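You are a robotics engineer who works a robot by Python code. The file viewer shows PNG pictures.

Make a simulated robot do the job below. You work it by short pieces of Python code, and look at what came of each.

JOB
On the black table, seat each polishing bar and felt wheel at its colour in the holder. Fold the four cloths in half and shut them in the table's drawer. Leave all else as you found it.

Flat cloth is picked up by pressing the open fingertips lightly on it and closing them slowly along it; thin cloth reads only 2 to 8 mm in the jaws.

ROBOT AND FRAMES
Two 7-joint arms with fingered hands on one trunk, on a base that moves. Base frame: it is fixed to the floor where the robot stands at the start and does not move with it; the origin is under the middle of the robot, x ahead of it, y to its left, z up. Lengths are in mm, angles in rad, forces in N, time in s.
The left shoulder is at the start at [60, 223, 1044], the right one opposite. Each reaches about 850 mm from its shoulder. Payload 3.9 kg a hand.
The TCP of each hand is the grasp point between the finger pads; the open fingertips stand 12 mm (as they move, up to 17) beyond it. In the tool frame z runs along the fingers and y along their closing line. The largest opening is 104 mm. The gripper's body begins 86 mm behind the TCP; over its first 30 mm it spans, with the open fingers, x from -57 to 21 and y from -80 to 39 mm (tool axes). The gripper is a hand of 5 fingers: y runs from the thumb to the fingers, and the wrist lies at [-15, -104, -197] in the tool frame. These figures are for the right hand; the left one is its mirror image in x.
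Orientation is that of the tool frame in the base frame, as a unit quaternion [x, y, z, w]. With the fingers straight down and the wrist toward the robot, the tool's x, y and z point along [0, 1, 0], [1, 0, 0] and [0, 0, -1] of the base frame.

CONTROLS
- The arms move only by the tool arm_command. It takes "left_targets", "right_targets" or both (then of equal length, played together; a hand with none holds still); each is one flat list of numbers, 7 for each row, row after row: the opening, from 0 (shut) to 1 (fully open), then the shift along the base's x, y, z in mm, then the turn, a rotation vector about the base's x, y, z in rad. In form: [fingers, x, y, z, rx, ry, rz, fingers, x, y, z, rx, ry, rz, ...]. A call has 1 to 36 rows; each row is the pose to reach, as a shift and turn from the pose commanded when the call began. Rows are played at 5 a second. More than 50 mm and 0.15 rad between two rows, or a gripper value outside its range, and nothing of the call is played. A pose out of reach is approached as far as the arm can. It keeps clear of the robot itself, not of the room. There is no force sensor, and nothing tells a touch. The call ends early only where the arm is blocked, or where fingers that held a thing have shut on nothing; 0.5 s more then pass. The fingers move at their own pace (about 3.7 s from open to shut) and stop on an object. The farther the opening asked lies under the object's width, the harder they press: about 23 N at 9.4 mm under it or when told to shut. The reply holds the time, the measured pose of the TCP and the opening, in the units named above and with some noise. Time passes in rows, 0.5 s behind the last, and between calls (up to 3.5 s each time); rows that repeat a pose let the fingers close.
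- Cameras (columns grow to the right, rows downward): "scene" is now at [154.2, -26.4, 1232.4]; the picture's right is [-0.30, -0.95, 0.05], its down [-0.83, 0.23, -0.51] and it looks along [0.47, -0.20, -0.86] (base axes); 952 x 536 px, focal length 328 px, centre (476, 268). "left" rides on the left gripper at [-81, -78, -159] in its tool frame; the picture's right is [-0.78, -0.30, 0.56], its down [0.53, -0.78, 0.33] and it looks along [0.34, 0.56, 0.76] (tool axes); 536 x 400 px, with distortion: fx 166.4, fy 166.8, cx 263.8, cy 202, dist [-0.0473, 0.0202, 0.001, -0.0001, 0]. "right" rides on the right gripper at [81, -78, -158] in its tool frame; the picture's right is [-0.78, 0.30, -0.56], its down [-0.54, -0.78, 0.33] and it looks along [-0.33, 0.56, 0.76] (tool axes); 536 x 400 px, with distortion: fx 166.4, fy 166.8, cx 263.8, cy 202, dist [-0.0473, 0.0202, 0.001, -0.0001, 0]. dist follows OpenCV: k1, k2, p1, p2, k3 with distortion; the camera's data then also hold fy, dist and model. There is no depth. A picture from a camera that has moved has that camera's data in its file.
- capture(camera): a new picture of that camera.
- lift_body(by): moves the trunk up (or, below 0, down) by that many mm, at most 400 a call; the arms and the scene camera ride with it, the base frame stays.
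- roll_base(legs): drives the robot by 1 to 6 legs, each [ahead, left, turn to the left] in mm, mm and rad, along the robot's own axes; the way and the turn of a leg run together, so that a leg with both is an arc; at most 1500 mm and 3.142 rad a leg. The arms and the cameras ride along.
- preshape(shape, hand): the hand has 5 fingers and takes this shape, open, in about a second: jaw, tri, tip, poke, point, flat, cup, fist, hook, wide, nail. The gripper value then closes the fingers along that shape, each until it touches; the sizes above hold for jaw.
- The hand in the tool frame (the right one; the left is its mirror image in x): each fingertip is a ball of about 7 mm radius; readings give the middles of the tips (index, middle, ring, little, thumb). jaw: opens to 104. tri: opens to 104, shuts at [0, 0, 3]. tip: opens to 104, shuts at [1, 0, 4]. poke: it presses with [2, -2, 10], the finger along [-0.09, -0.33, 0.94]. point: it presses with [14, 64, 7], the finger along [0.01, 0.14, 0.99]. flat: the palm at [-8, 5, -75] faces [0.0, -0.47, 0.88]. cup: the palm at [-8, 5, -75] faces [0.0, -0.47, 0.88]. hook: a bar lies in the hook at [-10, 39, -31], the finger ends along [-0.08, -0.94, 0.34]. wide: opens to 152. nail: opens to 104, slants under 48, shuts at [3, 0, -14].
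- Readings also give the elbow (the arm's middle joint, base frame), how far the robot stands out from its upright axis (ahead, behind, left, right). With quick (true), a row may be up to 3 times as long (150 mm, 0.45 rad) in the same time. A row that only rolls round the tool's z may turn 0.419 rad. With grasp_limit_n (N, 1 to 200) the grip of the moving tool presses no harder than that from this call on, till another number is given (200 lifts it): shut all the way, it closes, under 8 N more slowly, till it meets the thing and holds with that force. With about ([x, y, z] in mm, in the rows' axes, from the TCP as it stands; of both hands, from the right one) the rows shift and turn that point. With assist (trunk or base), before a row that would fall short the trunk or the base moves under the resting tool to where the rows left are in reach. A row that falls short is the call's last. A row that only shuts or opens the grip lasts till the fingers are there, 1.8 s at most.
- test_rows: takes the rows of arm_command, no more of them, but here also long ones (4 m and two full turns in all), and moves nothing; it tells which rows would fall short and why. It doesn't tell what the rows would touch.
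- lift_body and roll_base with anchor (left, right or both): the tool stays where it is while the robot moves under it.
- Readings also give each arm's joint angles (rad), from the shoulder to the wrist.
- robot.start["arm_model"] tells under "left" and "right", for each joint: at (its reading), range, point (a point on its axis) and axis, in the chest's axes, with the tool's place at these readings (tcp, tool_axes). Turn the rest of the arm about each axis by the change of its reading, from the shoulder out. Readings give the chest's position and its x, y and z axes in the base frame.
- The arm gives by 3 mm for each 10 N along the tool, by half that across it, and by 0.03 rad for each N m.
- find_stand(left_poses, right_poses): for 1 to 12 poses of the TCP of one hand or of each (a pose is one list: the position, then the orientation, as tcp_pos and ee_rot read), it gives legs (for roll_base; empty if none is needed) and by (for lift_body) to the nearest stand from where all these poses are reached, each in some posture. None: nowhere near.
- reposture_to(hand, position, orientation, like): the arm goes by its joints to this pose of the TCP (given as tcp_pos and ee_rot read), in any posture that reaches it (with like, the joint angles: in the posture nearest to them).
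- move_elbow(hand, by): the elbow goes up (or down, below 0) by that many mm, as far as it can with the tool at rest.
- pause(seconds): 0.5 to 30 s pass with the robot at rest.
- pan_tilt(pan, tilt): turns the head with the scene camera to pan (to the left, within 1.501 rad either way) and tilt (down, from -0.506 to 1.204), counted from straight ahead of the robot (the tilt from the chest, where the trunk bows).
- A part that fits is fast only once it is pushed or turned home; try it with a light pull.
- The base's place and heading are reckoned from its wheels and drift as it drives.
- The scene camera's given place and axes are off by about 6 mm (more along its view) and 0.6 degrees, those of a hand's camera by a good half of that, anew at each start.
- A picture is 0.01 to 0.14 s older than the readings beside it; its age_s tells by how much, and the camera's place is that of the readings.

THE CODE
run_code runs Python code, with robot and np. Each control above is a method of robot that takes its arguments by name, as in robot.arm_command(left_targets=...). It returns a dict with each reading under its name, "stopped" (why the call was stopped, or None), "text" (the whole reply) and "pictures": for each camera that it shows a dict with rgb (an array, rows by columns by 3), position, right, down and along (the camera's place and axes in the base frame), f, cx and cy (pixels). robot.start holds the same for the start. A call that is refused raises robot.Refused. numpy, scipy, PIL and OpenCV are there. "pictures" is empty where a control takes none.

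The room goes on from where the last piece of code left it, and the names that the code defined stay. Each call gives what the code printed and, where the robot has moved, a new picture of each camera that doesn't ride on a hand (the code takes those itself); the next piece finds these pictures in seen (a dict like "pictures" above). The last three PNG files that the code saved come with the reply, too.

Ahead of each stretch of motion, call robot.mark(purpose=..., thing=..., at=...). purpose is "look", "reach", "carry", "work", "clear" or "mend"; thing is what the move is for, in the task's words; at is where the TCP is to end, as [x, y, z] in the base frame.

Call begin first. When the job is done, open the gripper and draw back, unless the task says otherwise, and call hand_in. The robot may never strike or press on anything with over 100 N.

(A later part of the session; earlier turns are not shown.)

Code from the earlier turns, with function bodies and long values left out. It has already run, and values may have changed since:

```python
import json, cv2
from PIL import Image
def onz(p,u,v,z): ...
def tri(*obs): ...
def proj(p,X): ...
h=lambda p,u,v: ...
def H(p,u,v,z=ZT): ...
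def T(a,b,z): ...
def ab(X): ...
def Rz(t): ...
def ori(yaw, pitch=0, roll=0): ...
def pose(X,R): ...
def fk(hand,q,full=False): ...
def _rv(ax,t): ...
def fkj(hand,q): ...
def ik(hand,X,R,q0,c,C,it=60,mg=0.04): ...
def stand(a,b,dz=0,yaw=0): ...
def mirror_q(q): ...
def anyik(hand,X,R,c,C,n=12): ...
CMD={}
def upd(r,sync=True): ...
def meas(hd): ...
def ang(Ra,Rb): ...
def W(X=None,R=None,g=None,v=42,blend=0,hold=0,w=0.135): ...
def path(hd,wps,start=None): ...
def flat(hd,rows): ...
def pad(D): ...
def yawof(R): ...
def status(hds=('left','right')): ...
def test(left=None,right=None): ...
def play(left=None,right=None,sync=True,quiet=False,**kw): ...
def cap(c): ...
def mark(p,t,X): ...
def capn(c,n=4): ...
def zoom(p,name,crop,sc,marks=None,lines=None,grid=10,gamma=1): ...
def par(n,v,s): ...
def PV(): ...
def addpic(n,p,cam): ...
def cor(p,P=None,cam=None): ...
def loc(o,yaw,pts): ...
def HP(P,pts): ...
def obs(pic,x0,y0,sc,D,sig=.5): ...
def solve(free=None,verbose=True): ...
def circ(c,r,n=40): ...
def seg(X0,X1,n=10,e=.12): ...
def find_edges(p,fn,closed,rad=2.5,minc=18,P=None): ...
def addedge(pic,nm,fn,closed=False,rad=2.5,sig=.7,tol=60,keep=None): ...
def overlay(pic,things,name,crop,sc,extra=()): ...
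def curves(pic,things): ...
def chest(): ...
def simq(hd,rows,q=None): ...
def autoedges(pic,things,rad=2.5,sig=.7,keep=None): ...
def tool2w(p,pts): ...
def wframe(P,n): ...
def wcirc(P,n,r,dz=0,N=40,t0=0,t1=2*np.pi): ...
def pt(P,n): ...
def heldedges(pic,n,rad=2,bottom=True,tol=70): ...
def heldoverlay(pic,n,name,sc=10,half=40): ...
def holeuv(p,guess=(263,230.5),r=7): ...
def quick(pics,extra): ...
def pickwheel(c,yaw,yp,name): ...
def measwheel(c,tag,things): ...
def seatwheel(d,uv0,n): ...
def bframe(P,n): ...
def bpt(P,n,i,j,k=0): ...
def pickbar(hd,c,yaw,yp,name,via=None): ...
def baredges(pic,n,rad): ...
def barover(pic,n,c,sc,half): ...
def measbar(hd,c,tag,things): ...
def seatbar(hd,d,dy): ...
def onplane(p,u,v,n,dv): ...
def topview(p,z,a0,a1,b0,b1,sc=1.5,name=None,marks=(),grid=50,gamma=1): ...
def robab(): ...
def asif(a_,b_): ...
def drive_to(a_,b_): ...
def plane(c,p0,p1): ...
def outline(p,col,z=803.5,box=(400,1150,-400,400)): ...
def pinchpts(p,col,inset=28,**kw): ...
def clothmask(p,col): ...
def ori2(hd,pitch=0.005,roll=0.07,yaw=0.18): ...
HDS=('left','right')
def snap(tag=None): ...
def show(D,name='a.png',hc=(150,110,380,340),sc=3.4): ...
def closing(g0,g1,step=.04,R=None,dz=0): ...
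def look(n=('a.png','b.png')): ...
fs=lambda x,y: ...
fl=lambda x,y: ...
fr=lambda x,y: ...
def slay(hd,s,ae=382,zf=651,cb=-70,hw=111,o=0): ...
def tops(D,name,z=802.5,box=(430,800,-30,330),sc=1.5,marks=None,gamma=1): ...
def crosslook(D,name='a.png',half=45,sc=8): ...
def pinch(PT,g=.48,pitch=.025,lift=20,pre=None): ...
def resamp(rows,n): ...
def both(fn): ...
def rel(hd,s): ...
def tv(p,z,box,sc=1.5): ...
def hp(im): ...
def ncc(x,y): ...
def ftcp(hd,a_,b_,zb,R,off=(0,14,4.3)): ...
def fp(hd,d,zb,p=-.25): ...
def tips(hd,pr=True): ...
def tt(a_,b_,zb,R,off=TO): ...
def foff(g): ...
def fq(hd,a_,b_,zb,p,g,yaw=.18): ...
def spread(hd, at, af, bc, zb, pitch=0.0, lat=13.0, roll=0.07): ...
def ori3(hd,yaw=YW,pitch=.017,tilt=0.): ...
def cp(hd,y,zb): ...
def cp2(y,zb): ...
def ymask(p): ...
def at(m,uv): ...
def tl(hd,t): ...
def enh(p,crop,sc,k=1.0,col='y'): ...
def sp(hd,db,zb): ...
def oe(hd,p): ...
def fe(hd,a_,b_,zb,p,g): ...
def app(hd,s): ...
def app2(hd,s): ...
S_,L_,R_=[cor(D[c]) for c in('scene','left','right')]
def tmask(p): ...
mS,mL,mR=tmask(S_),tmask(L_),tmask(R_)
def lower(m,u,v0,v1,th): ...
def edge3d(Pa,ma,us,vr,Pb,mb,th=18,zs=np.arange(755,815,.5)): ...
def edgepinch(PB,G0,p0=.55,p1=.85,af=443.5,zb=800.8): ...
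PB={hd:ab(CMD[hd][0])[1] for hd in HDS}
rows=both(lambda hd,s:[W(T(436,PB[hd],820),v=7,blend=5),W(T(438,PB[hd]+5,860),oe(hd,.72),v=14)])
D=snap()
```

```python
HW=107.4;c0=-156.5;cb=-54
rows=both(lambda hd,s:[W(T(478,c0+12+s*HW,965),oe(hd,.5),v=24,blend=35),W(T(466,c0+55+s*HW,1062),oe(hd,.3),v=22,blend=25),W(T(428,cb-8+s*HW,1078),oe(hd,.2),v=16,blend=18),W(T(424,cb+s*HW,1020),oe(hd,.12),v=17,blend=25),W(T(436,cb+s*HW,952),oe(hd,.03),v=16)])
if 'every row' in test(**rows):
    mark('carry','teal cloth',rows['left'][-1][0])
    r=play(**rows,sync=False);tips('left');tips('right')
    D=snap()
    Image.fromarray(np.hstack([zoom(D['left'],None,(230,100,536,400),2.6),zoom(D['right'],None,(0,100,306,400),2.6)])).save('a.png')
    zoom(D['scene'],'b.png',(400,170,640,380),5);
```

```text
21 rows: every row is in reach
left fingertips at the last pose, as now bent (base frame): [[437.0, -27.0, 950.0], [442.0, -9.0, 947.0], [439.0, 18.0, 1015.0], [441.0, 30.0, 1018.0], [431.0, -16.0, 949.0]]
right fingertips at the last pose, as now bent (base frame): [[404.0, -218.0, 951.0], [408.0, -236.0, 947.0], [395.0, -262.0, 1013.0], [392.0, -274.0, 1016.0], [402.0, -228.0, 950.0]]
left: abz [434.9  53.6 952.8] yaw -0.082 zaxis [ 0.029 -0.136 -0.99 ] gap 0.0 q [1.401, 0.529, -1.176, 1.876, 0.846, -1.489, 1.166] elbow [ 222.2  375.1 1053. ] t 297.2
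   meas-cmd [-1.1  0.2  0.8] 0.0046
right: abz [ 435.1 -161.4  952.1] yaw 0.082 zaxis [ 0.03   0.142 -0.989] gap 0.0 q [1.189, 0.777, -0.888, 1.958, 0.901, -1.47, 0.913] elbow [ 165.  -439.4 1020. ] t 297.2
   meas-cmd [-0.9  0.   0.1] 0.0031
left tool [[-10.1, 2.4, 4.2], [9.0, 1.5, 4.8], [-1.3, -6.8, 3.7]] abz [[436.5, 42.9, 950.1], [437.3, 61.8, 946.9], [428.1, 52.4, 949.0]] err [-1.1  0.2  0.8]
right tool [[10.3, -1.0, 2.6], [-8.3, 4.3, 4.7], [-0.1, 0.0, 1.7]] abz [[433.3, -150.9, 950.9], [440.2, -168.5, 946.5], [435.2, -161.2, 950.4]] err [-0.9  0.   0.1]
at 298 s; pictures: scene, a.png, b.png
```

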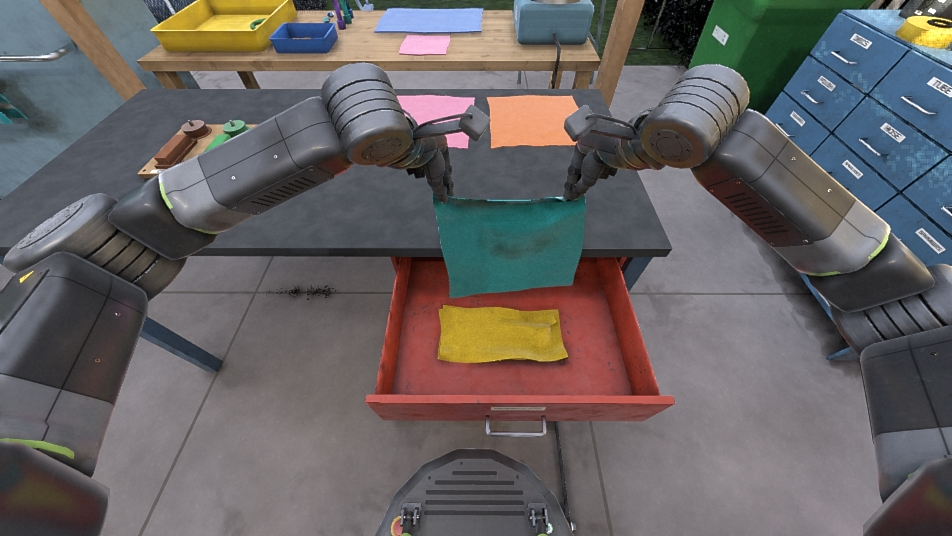

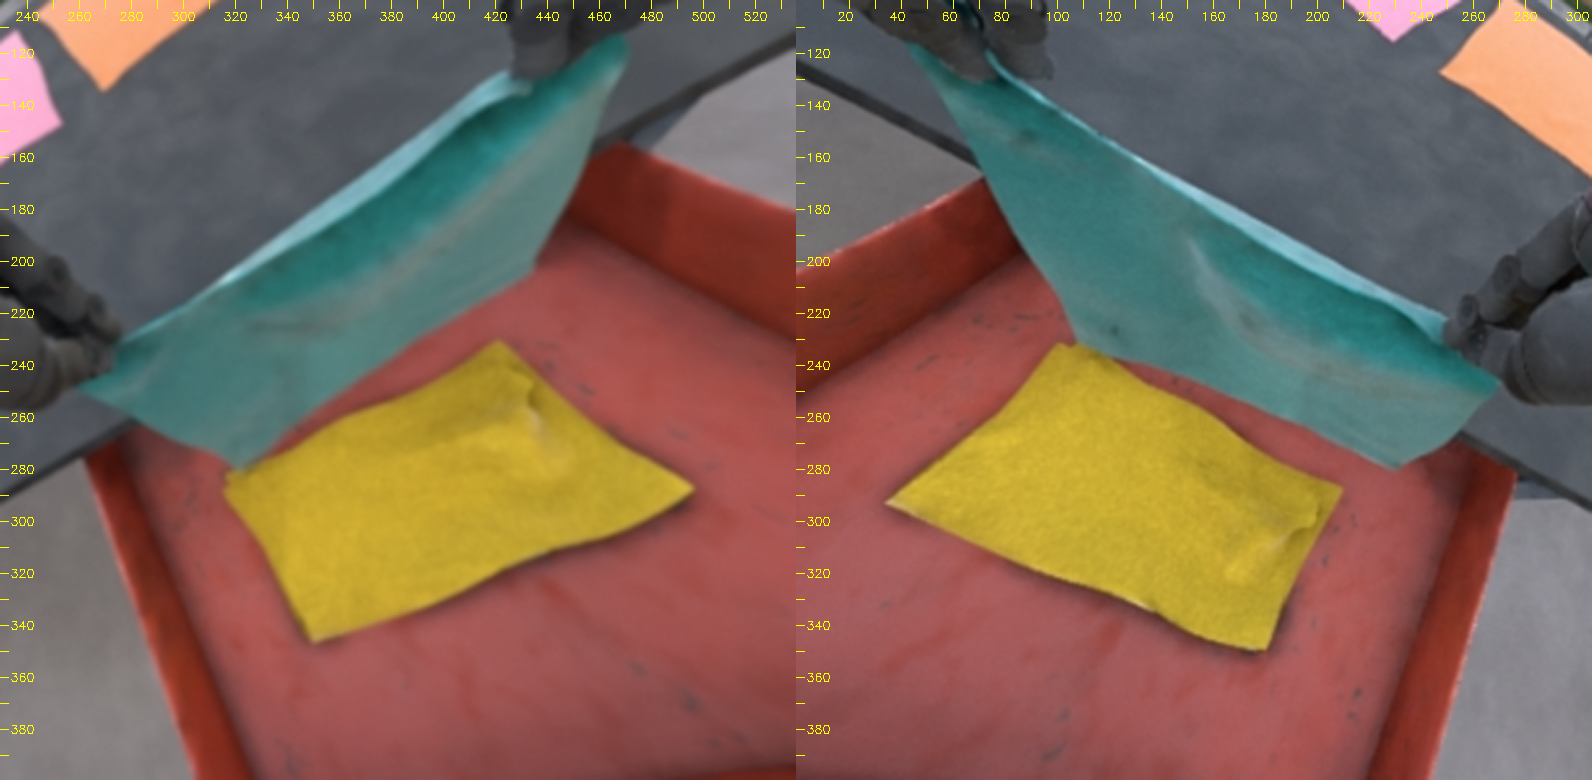

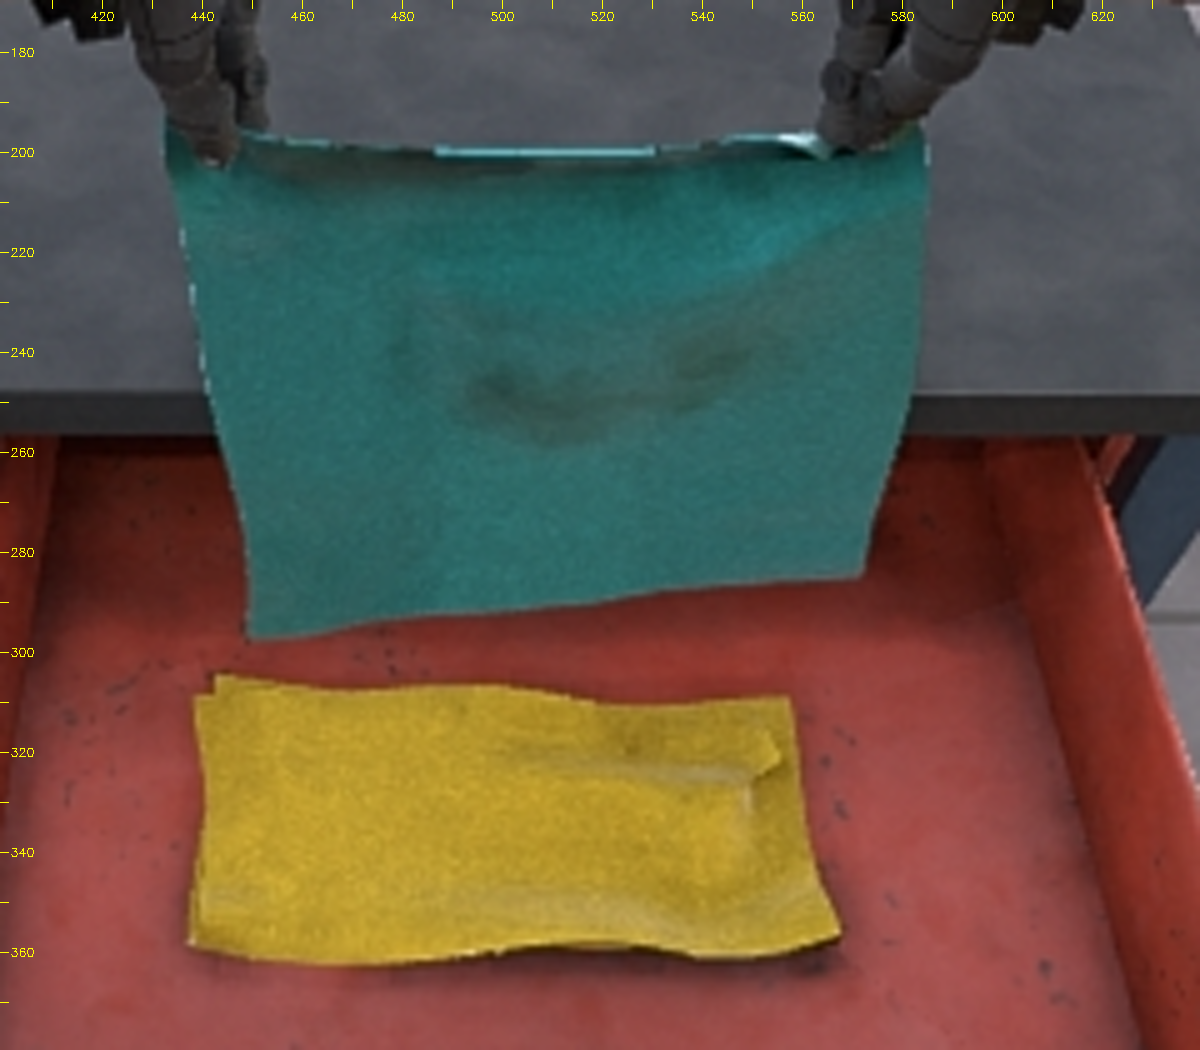

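```python
S_,L_,R_=[cor(D[c]) for c in('scene','left','right')]
for nm,o in dict(cl=[(S_,449,297.5),(L_,319,281),(R_,109,231)],cr=[(S_,572,284.5),(L_,434,205),(R_,231,280)],tr=[(S_,584.5,196),(L_,470,114),(R_,271,247)],tl=[(S_,432.5,195),(L_,259,249),(R_,43,117)]).items():
    X,e=tri(*o);print(nm,ab(X),e)
crosslook(D,'b.png',sc=7)
```

```text
cl [395.7  59.9 688.7] [1.0, 2.1, 1.8]
cr [ 414.6 -211.7  717. ] [1.9, 2.5, 2.6]
tr [ 427.7 -177.8  949.4] [4.2, 4.4, 3.3]
tl [422.   66.  953.2] [6.8, 2.0, 5.8]
at 298 s; pictures: b.png
```

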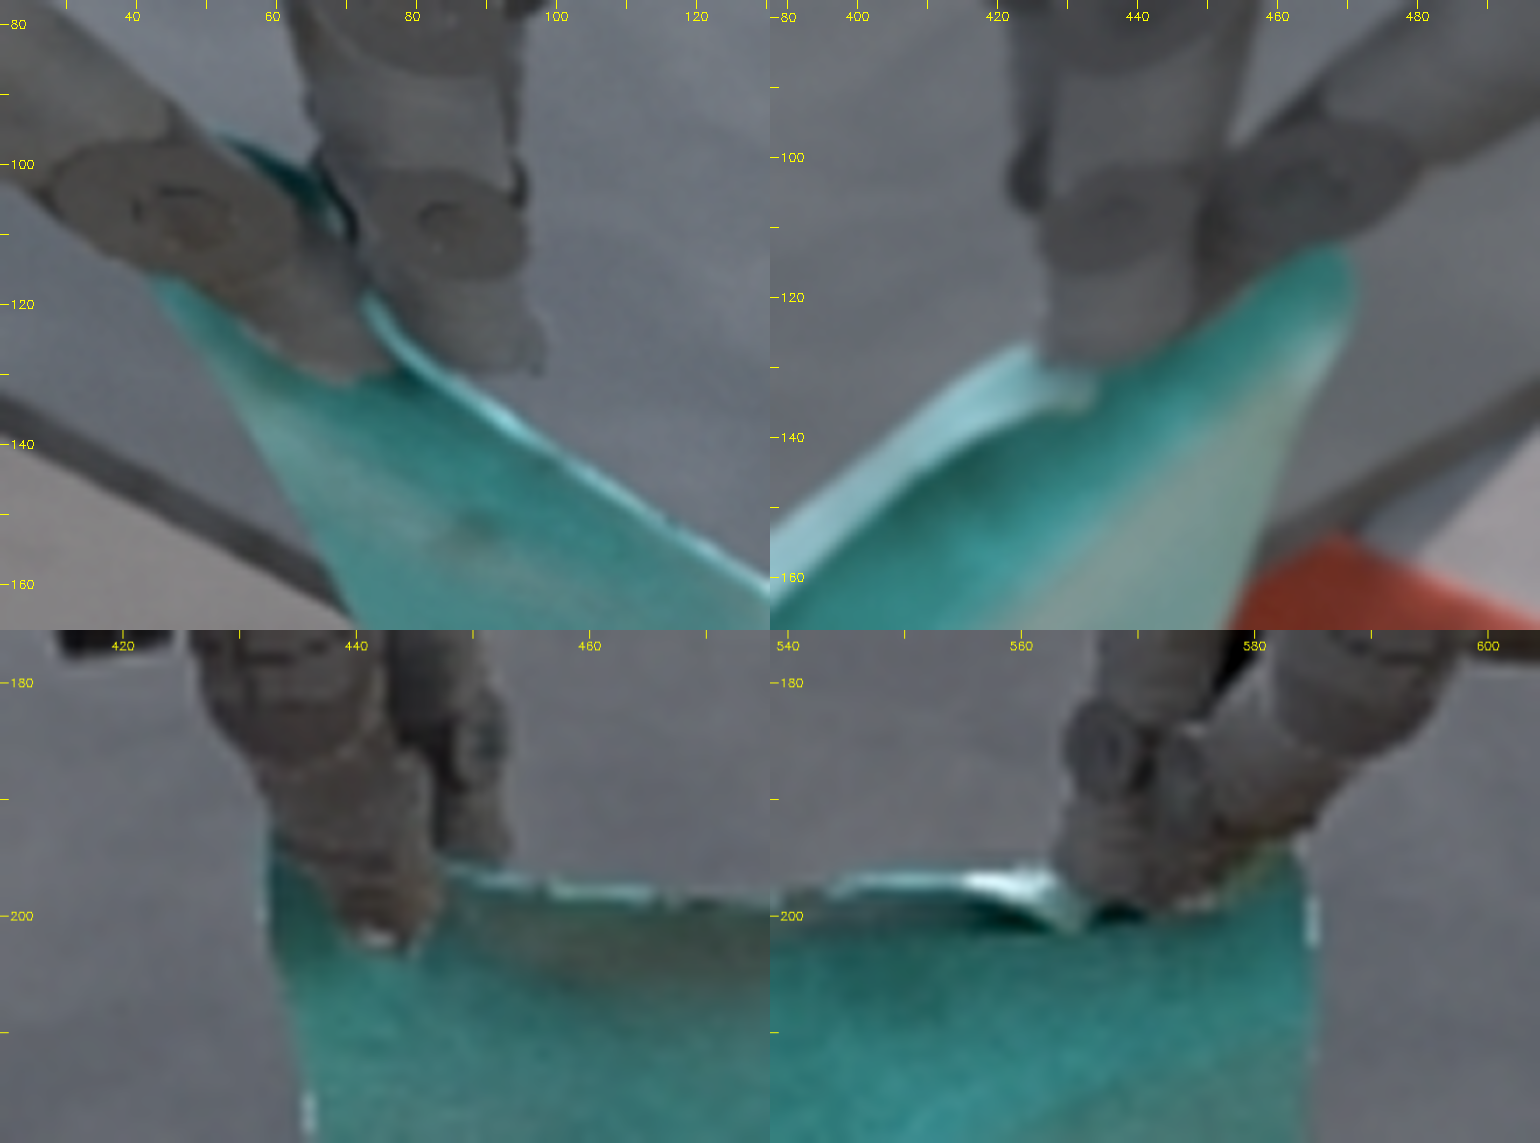

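```python
def corners_scene(p,mask,box):
    m=mask(p);x0,y0,x1,y1=box;mm=(m[y0:y1,x0:x1]>18);vv,uu=np.nonzero(mm);vv=vv+y0;uu=uu+x0
    i=np.argmax(vv*2-uu);j=np.argmax(vv*2+uu);return (uu[i],vv[i]),(uu[j],vv[j])
for k in range(6):
    p=cap('scene');print(corners_scene(p,tmask,(420,240,620,330)))
D=snap();S_,L_,R_=[cor(D[c]) for c in('scene','left','right')]
Image.fromarray(np.hstack([zoom(D['left'],None,(270,170,470,310),4),zoom(D['right'],None,(70,170,270,310),4)])).save('a.png')
```

```text
((np.int64(451), np.int64(296)), (np.int64(570), np.int64(283)))
((np.int64(451), np.int64(296)), (np.int64(570), np.int64(283)))
((np.int64(451), np.int64(296)), (np.int64(570), np.int64(283)))
((np.int64(451), np.int64(296)), (np.int64(570), np.int64(283)))
((np.int64(451), np.int64(296)), (np.int64(569), np.int64(284)))
((np.int64(451), np.int64(296)), (np.int64(570), np.int64(283)))
at 298 s; pictures: a.png
```

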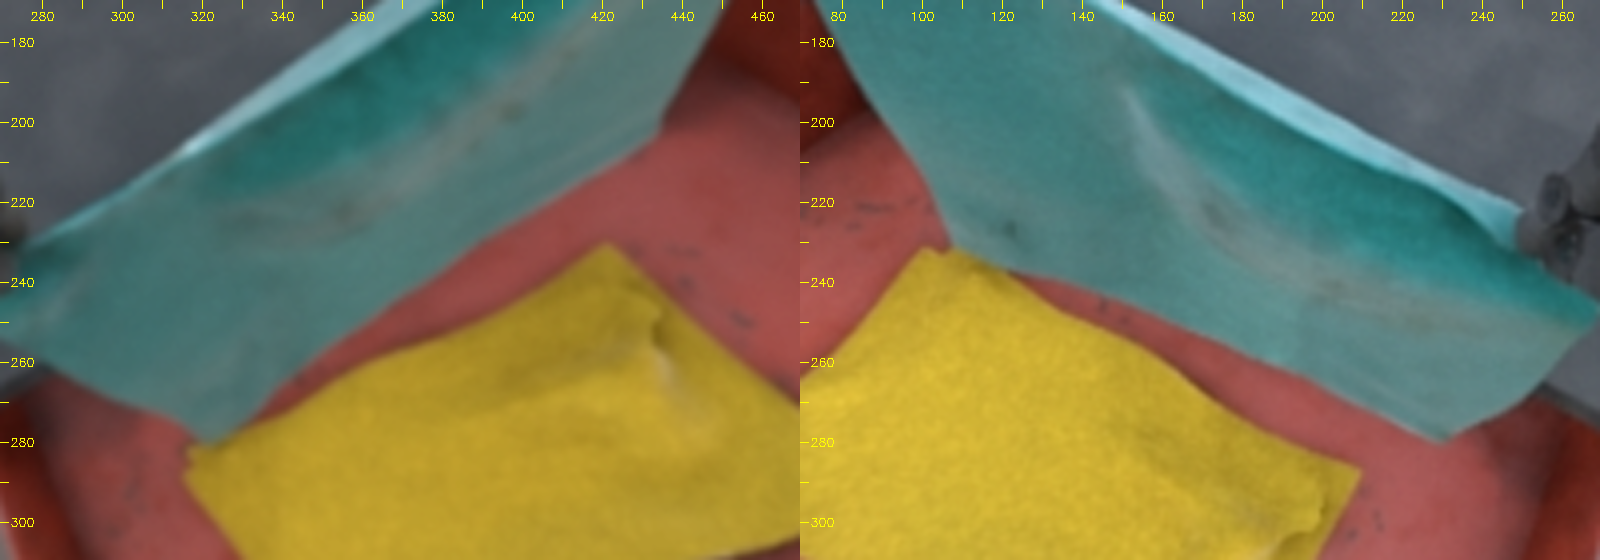

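```python
HW=106.6;DZ={'left':0,'right':-25};cb=-52
rows=both(lambda hd,s:[W(T(438,cb+s*HW,935+DZ[hd]),oe(hd,.03),v=9,blend=6),W(T(395,cb+s*HW,917+DZ[hd]),oe(hd,0),v=14,blend=15),W(T(345,cb+s*HW,899+DZ[hd]),oe(hd,-.08),v=16,blend=20),W(T(284,cb+s*HW,850+DZ[hd]),oe(hd,-.2),v=17,blend=20),W(T(240,cb+s*HW,778+DZ[hd]),oe(hd,-.28),v=17)])
if 'every row' in test(**rows):
    mark('work','teal cloth: lay it folded in half in the drawer',rows['left'][-1][0])
    play(**rows,sync=False);tips('left');tips('right')
    D=snap()
    Image.fromarray(np.hstack([zoom(D['left'],None,(200,50,500,330),2.7),zoom(D['right'],None,(36,50,336,330),2.7)])).save('a.png')
    zoom(D['scene'],'b.png',(410,270,630,400),6)
    tops(D,'c.png',z=651,box=(180,460,-250,120),sc=1.45)
```

```text
21 rows: every row is in reach
left fingertips at the last pose, as now bent (base frame): [[243.0, 5.0, 776.0], [247.0, 24.0, 772.0], [265.0, 47.0, 839.0], [268.0, 60.0, 842.0], [236.0, 16.0, 777.0]]
right fingertips at the last pose, as now bent (base frame): [[211.0, -184.0, 752.0], [213.0, -202.0, 746.0], [220.0, -231.0, 812.0], [218.0, -243.0, 816.0], [211.0, -194.0, 752.0]]
left: abz [238.8  55.2 779.3] yaw -0.078 zaxis [-0.273 -0.137 -0.952] gap 0.0 q [1.028, 0.641, -1.395, 2.251, 0.686, -1.525, 1.499] elbow [160.5 405.7 961. ] t 303.0
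   meas-cmd [-1.2  0.6  1.3] 0.0045
right: abz [ 239.4 -158.9  753.7] yaw 0.083 zaxis [-0.269  0.145 -0.952] gap 0.0 q [0.672, 0.974, -1.065, 2.299, 0.677, -1.333, 1.187] elbow [  59.5 -482.7  960. ] t 303.0
   meas-cmd [-0.6 -0.3  0.7] 0.007
left tool [[-10.1, 1.6, 4.1], [9.0, 1.5, 4.8], [-1.3, -6.8, 3.7]] abz [[238.8, 44.5, 776.5], [239.2, 63.3, 773.0], [231.2, 53.9, 777.8]] err [-1.2  0.6  1.3]
right tool [[10.3, -1.0, 2.6], [-8.4, 4.6, 4.6], [-0.1, 0.0, 1.7]] abz [[237.4, -148.5, 753.1], [242.9, -166.2, 746.8], [239.0, -158.8, 752.1]] err [-0.6 -0.3  0.7]
at 303 s; pictures: scene, a.png, b.png, c.png
```

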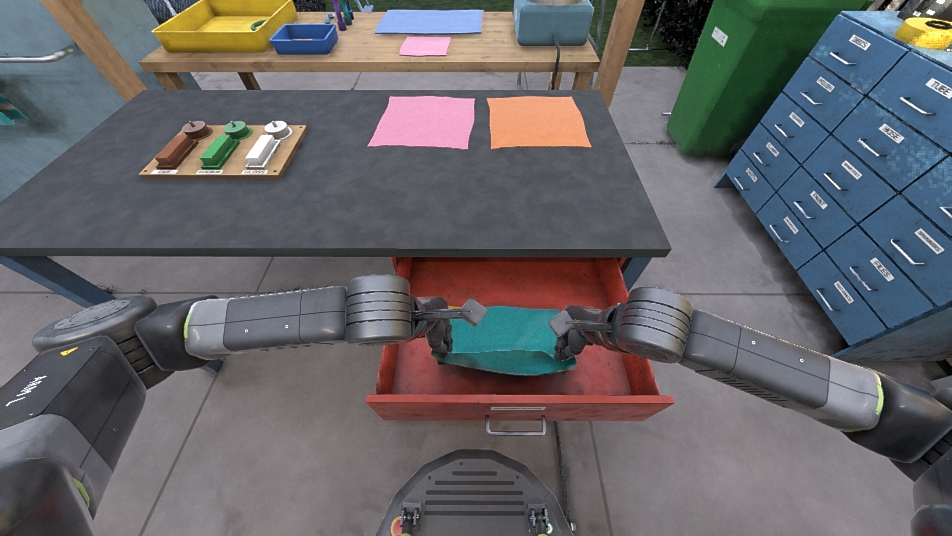

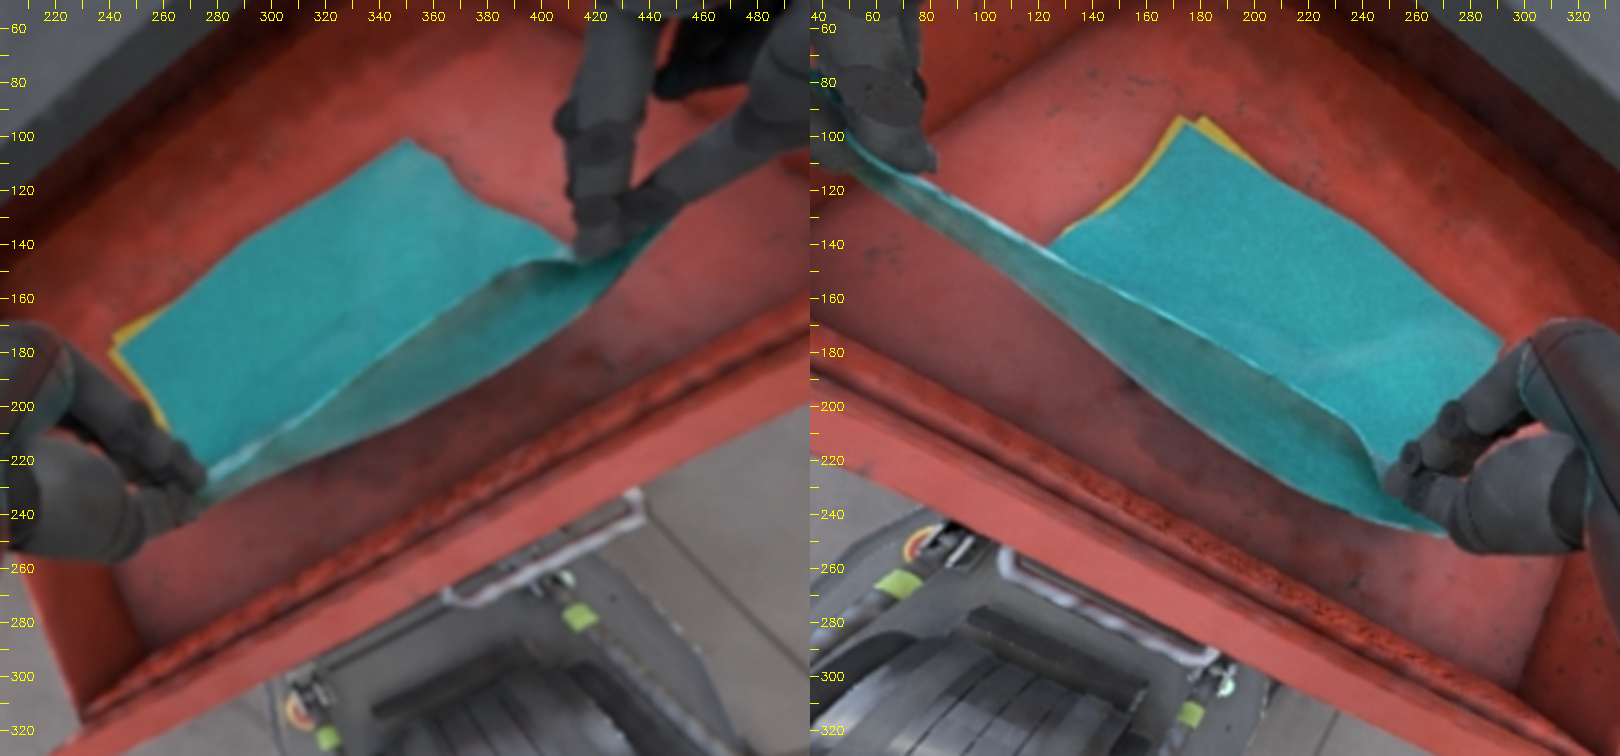

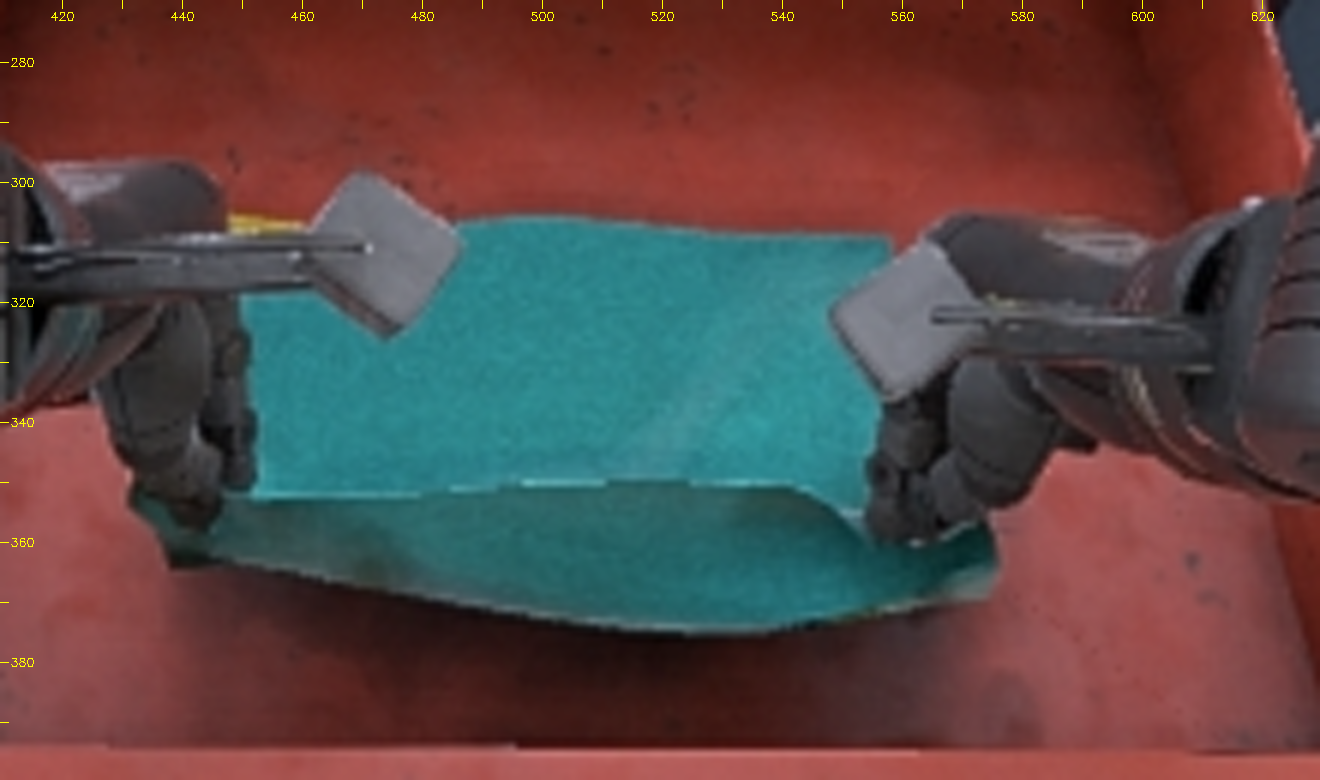

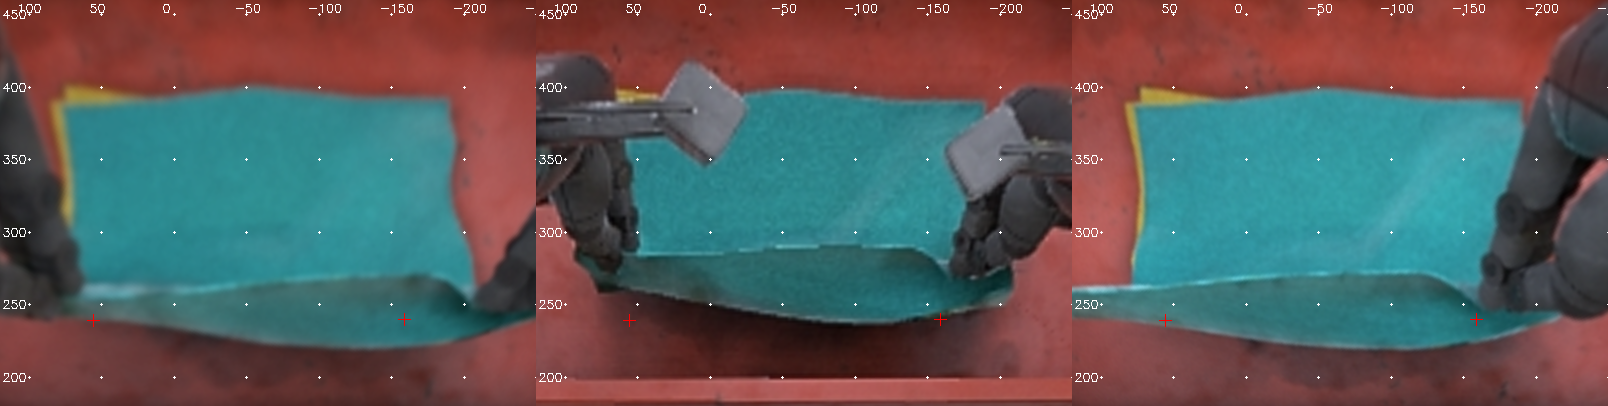

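```python
D=snap()
Image.fromarray(D['scene']['rgb']).save('a.png')
Image.fromarray(np.hstack([cv2.resize(D[c]['rgb'],None,fx=1.6,fy=1.6,interpolation=cv2.INTER_CUBIC) for c in('left','right')])).save('b.png')
tops(D,'c.png',z=655,box=(150,480,-260,160),sc=1.3)
```

```text
at 303 s; pictures: a.png, b.png, c.png
```

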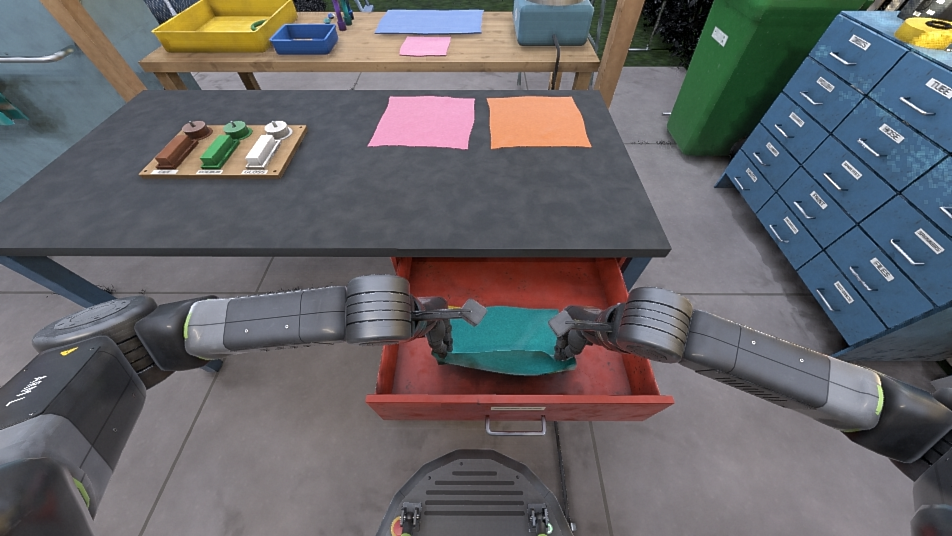

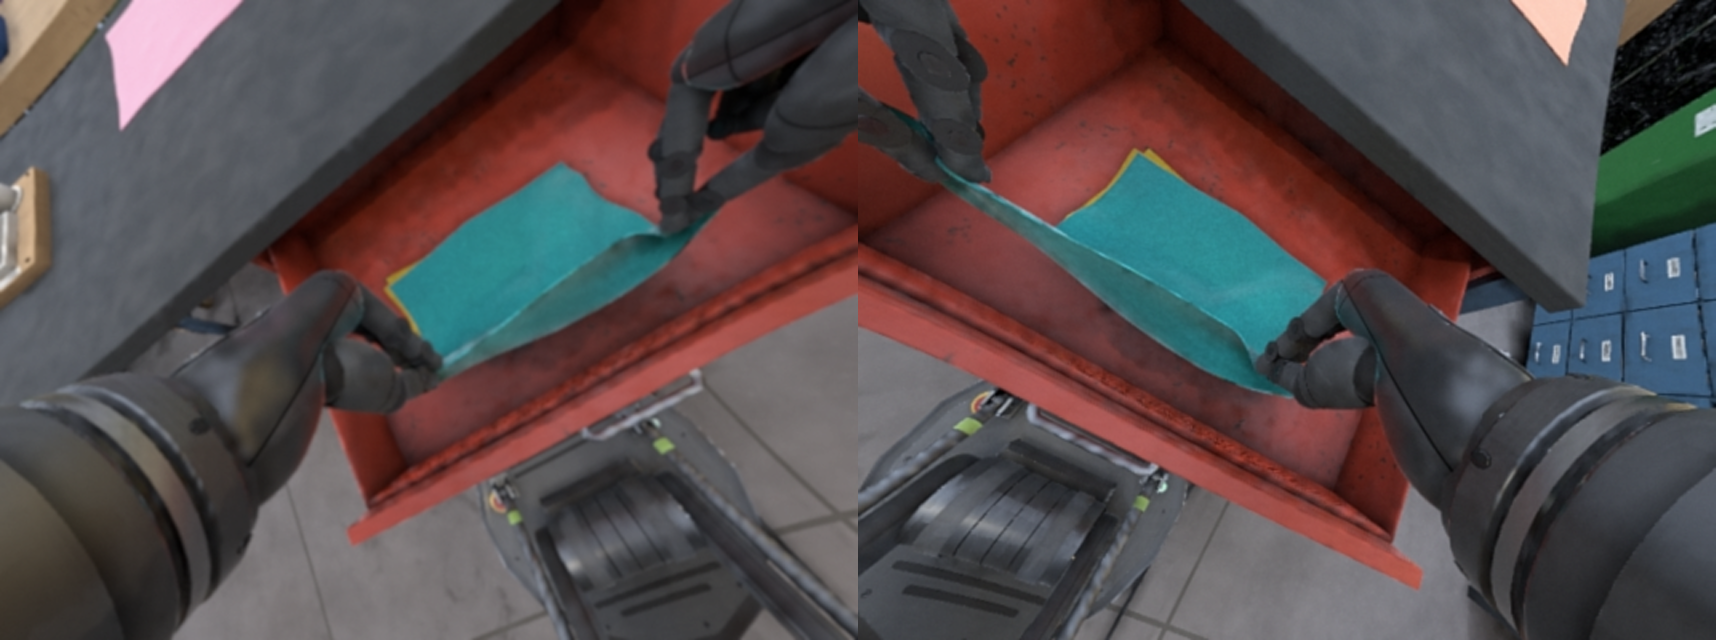

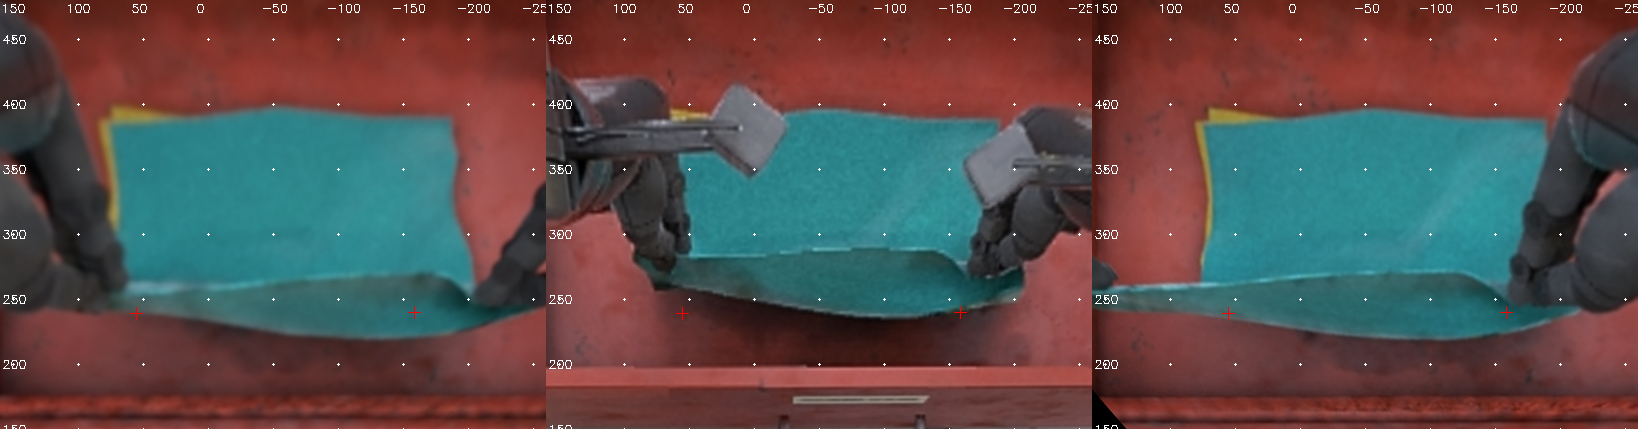

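```python
PBt={'left':54.6,'right':-158.6}
def arcw(hd,s):
    rr=[115,111,111] if hd=='left' else [91,87,87]
    fin=(365,682) if hd=='left' else (343,682)
    w=[W(T(255+r*np.sin(t),PBt[hd],655+r*np.cos(t)),oe(hd,-.28),v=17,blend=25) for r,t in zip(rr,np.radians([15,37,58]))]
    return w+[W(T(fin[0],PBt[hd],fin[1]),oe(hd,-.25),v=12)]
rows=both(arcw)
if 'every row' in test(**rows):
    mark('work','teal cloth',rows['left'][-1][0])
    r=play(**rows,sync=False)
D=snap()
Image.fromarray(np.hstack([cv2.resize(D[c]['rgb'],None,fx=1.6,fy=1.6,interpolation=cv2.INTER_CUBIC) for c in('left','right')])).save('b.png')
tops(D,'c.png',z=660,box=(150,480,-260,160),sc=1.3)
crosslook(D,'a.png',sc=7)
```

```text
11 rows: every row is in reach
left fingertips at the last pose, as now bent (base frame): [[366.0, -14.0, 680.0], [370.0, 4.0, 676.0], [386.0, 28.0, 743.0], [389.0, 40.0, 747.0], [360.0, -4.0, 681.0]]
right fingertips at the last pose, as now bent (base frame): [[312.0, -201.0, 681.0], [316.0, -218.0, 675.0], [320.0, -247.0, 742.0], [318.0, -259.0, 745.0], [312.0, -211.0, 680.0]]
left: abz [363.6  55.4 683. ] yaw -0.083 zaxis [-0.241 -0.142 -0.96 ] gap 0.0 q [0.988, 0.524, -1.4, 1.684, 0.66, -1.15, 1.215] elbow [169.1 371.6 940. ] t 306.3
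   meas-cmd [-1.4  0.8  1. ] 0.0049
right: abz [ 342.3 -158.6  682.6] yaw 0.082 zaxis [-0.246  0.146 -0.958] gap 0.0 q [0.733, 0.787, -1.101, 1.834, 0.686, -1.124, 0.976] elbow [  95.3 -440.5  930. ] t 306.3
   meas-cmd [-0.7  0.   0.6] 0.0064
at 306 s; pictures: scene, b.png, c.png, a.png
```

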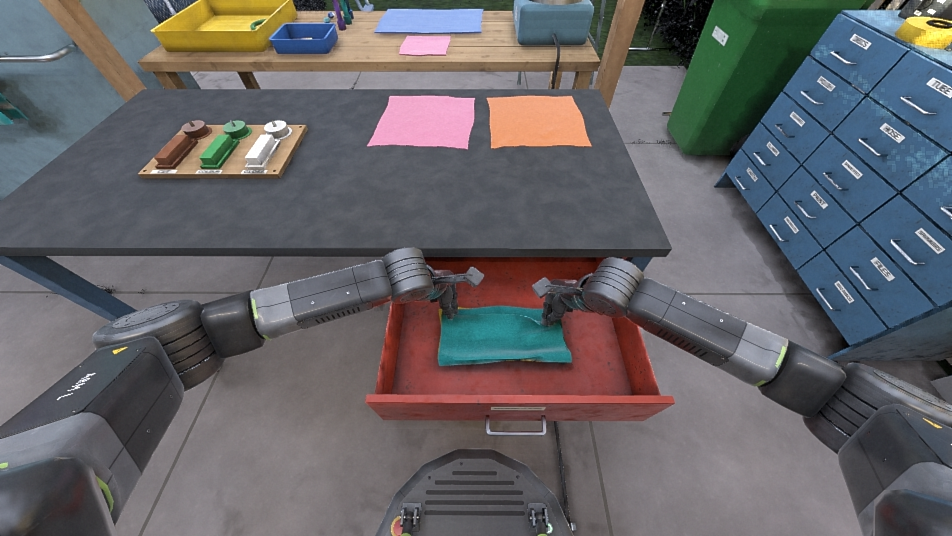

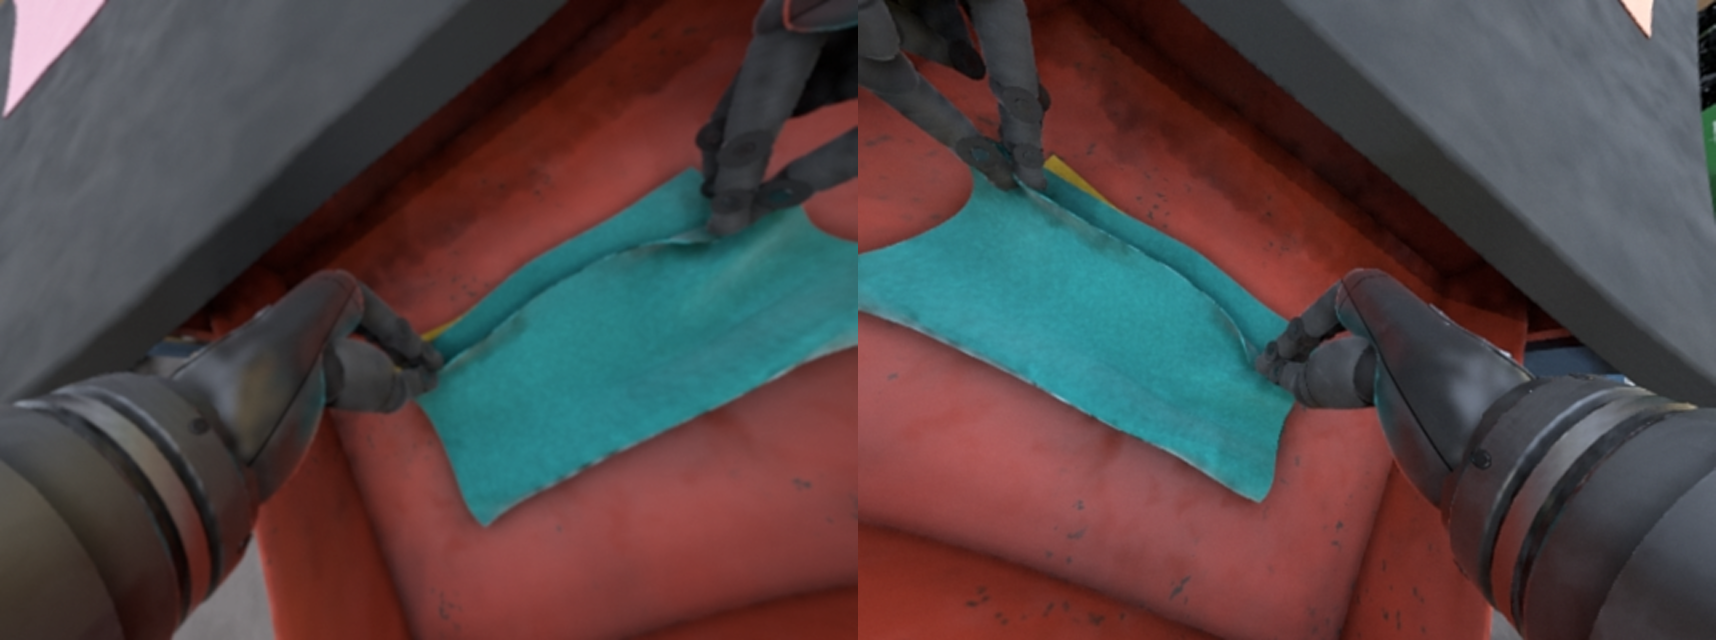

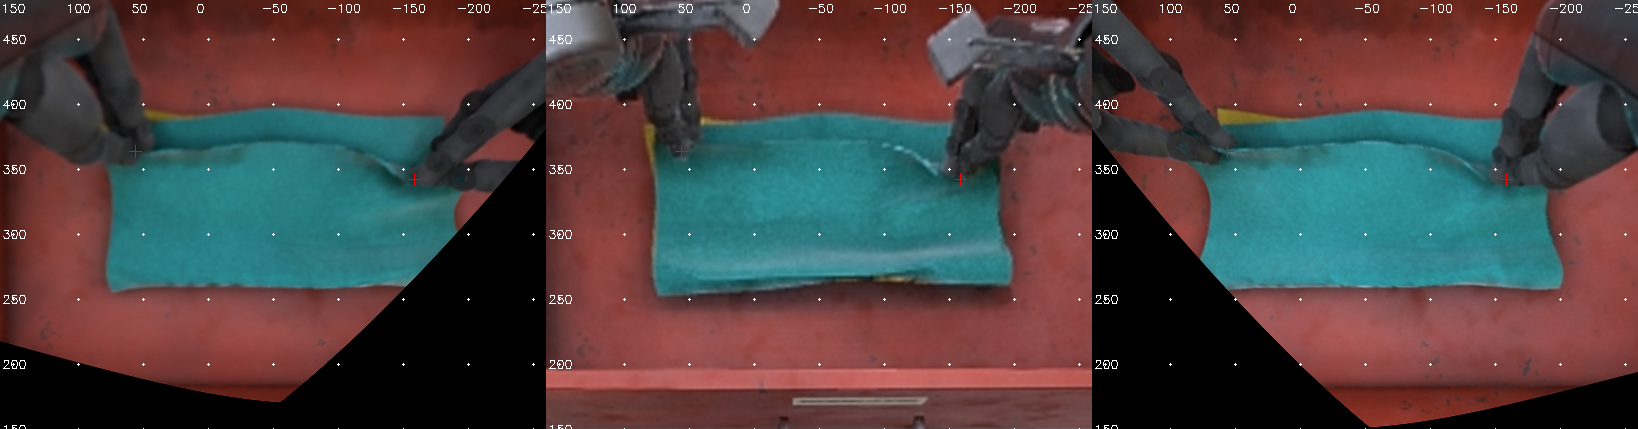

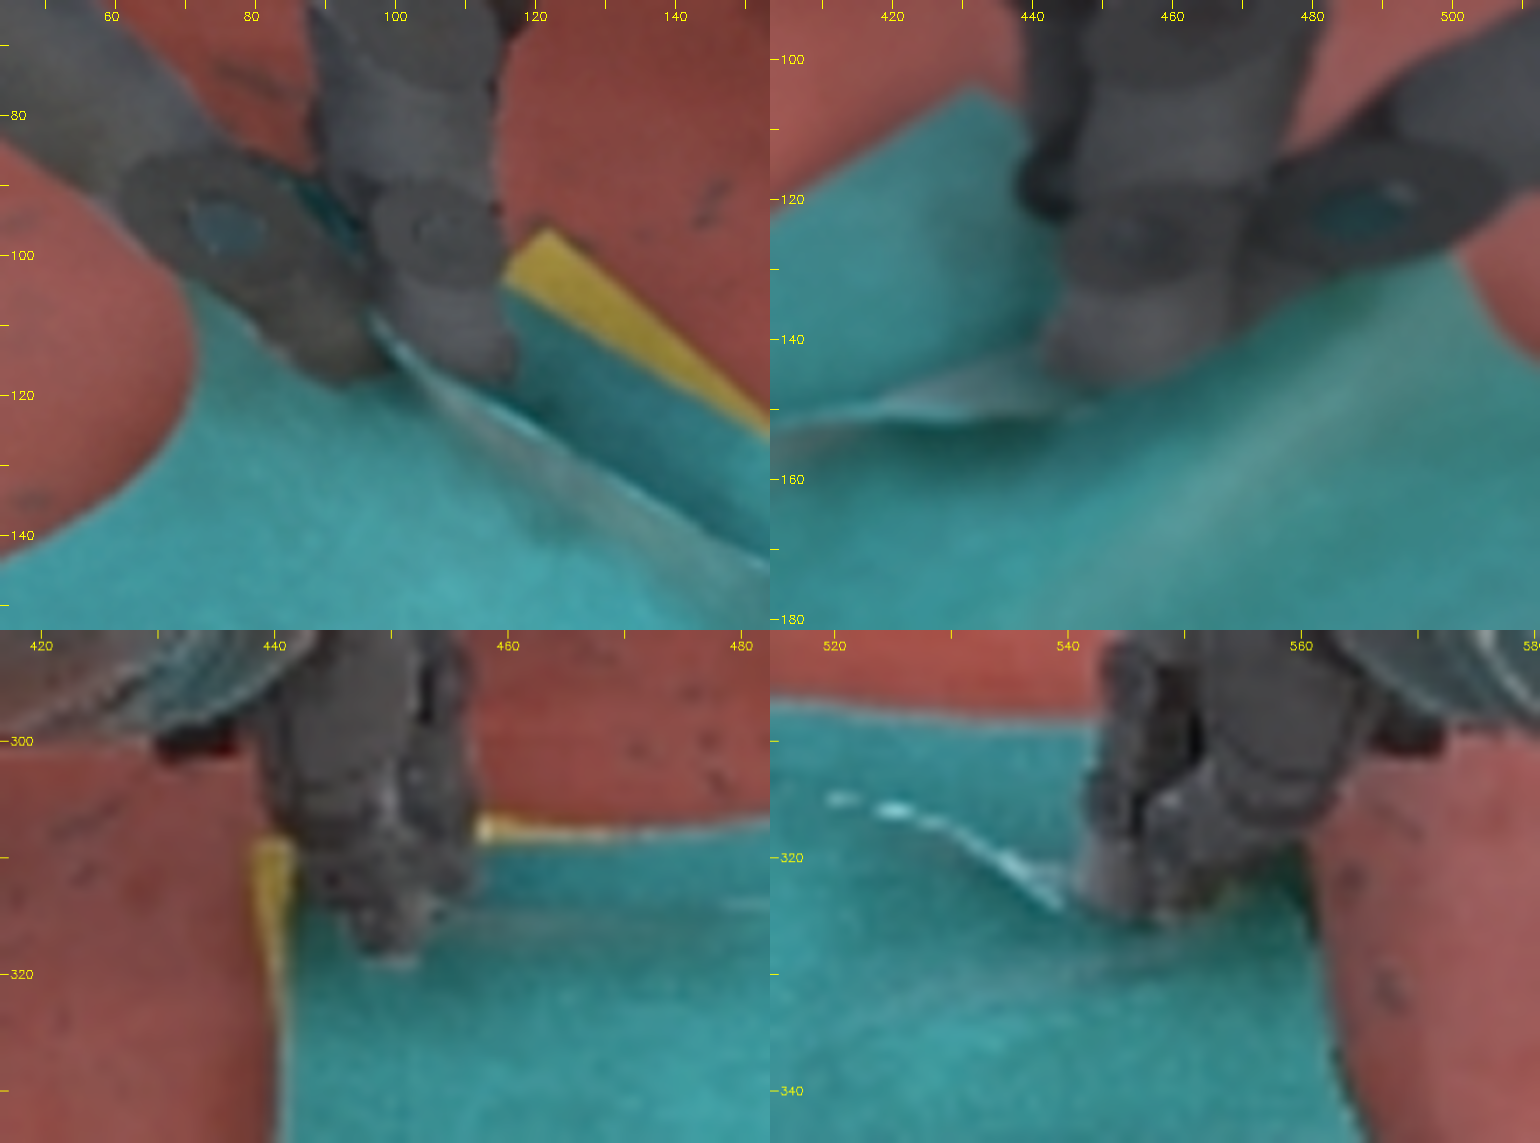

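```python
def relw(hd,s):
    a0=365 if hd=='left' else 343
    a1=374 if hd=='left' else 368
    return [W(T(a0+2,PBt[hd],678),oe(hd,-.25),.28,v=10,hold=2),W(T(a1,PBt[hd],679),oe(hd,-.16),.28,v=7,blend=6),W(T(a1+3,PBt[hd],705),oe(hd,-.08),.28,v=12,blend=10),W(T(355,PBt[hd]+s*8,765),oe(hd,.0),.28,v=28)]
rows=both(relw)
if 'every row' in test(**rows):
    mark('clear','teal cloth',rows['left'][-1][0])
    r=play(**rows,sync=False)
D=snap()
Image.fromarray(np.hstack([cv2.resize(D[c]['rgb'],None,fx=1.6,fy=1.6,interpolation=cv2.INTER_CUBIC) for c in('left','right')])).save('b.png')
tops(D,'c.png',z=660,box=(200,440,-240,120),sc=1.6)
Image.fromarray(enh(D['scene'],(420,285,590,385),8)).save('a.png')
```

```text
11 rows: every row is in reach
left fingertips at the last pose, as now bent (base frame): [[358.0, -5.0, 763.0], [363.0, 13.0, 760.0], [362.0, 40.0, 828.0], [364.0, 52.0, 831.0], [352.0, 6.0, 762.0]]
right fingertips at the last pose, as now bent (base frame): [[323.0, -211.0, 764.0], [328.0, -229.0, 759.0], [316.0, -254.0, 826.0], [313.0, -267.0, 829.0], [323.0, -221.0, 763.0]]
left: abz [353.7  61.9 765.9] yaw -0.077 zaxis [ 0.002 -0.14  -0.99 ] gap 30.6 q [1.009, 0.628, -1.374, 2.025, 0.419, -1.3, 1.367] elbow [160.  402.6 957. ] t 309.7
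   meas-cmd [-1.3 -0.7  0.9] 0.0028
right: abz [ 354.4 -166.5  765.7] yaw 0.079 zaxis [ 0.001  0.141 -0.99 ] gap 29.9 q [0.738, 0.902, -1.035, 2.094, 0.506, -1.152, 1.091] elbow [  80.3 -467.2  954. ] t 309.7
   meas-cmd [-0.6  0.1  0.7] 0.002
at 310 s; pictures: scene, b.png, c.png, a.png
```

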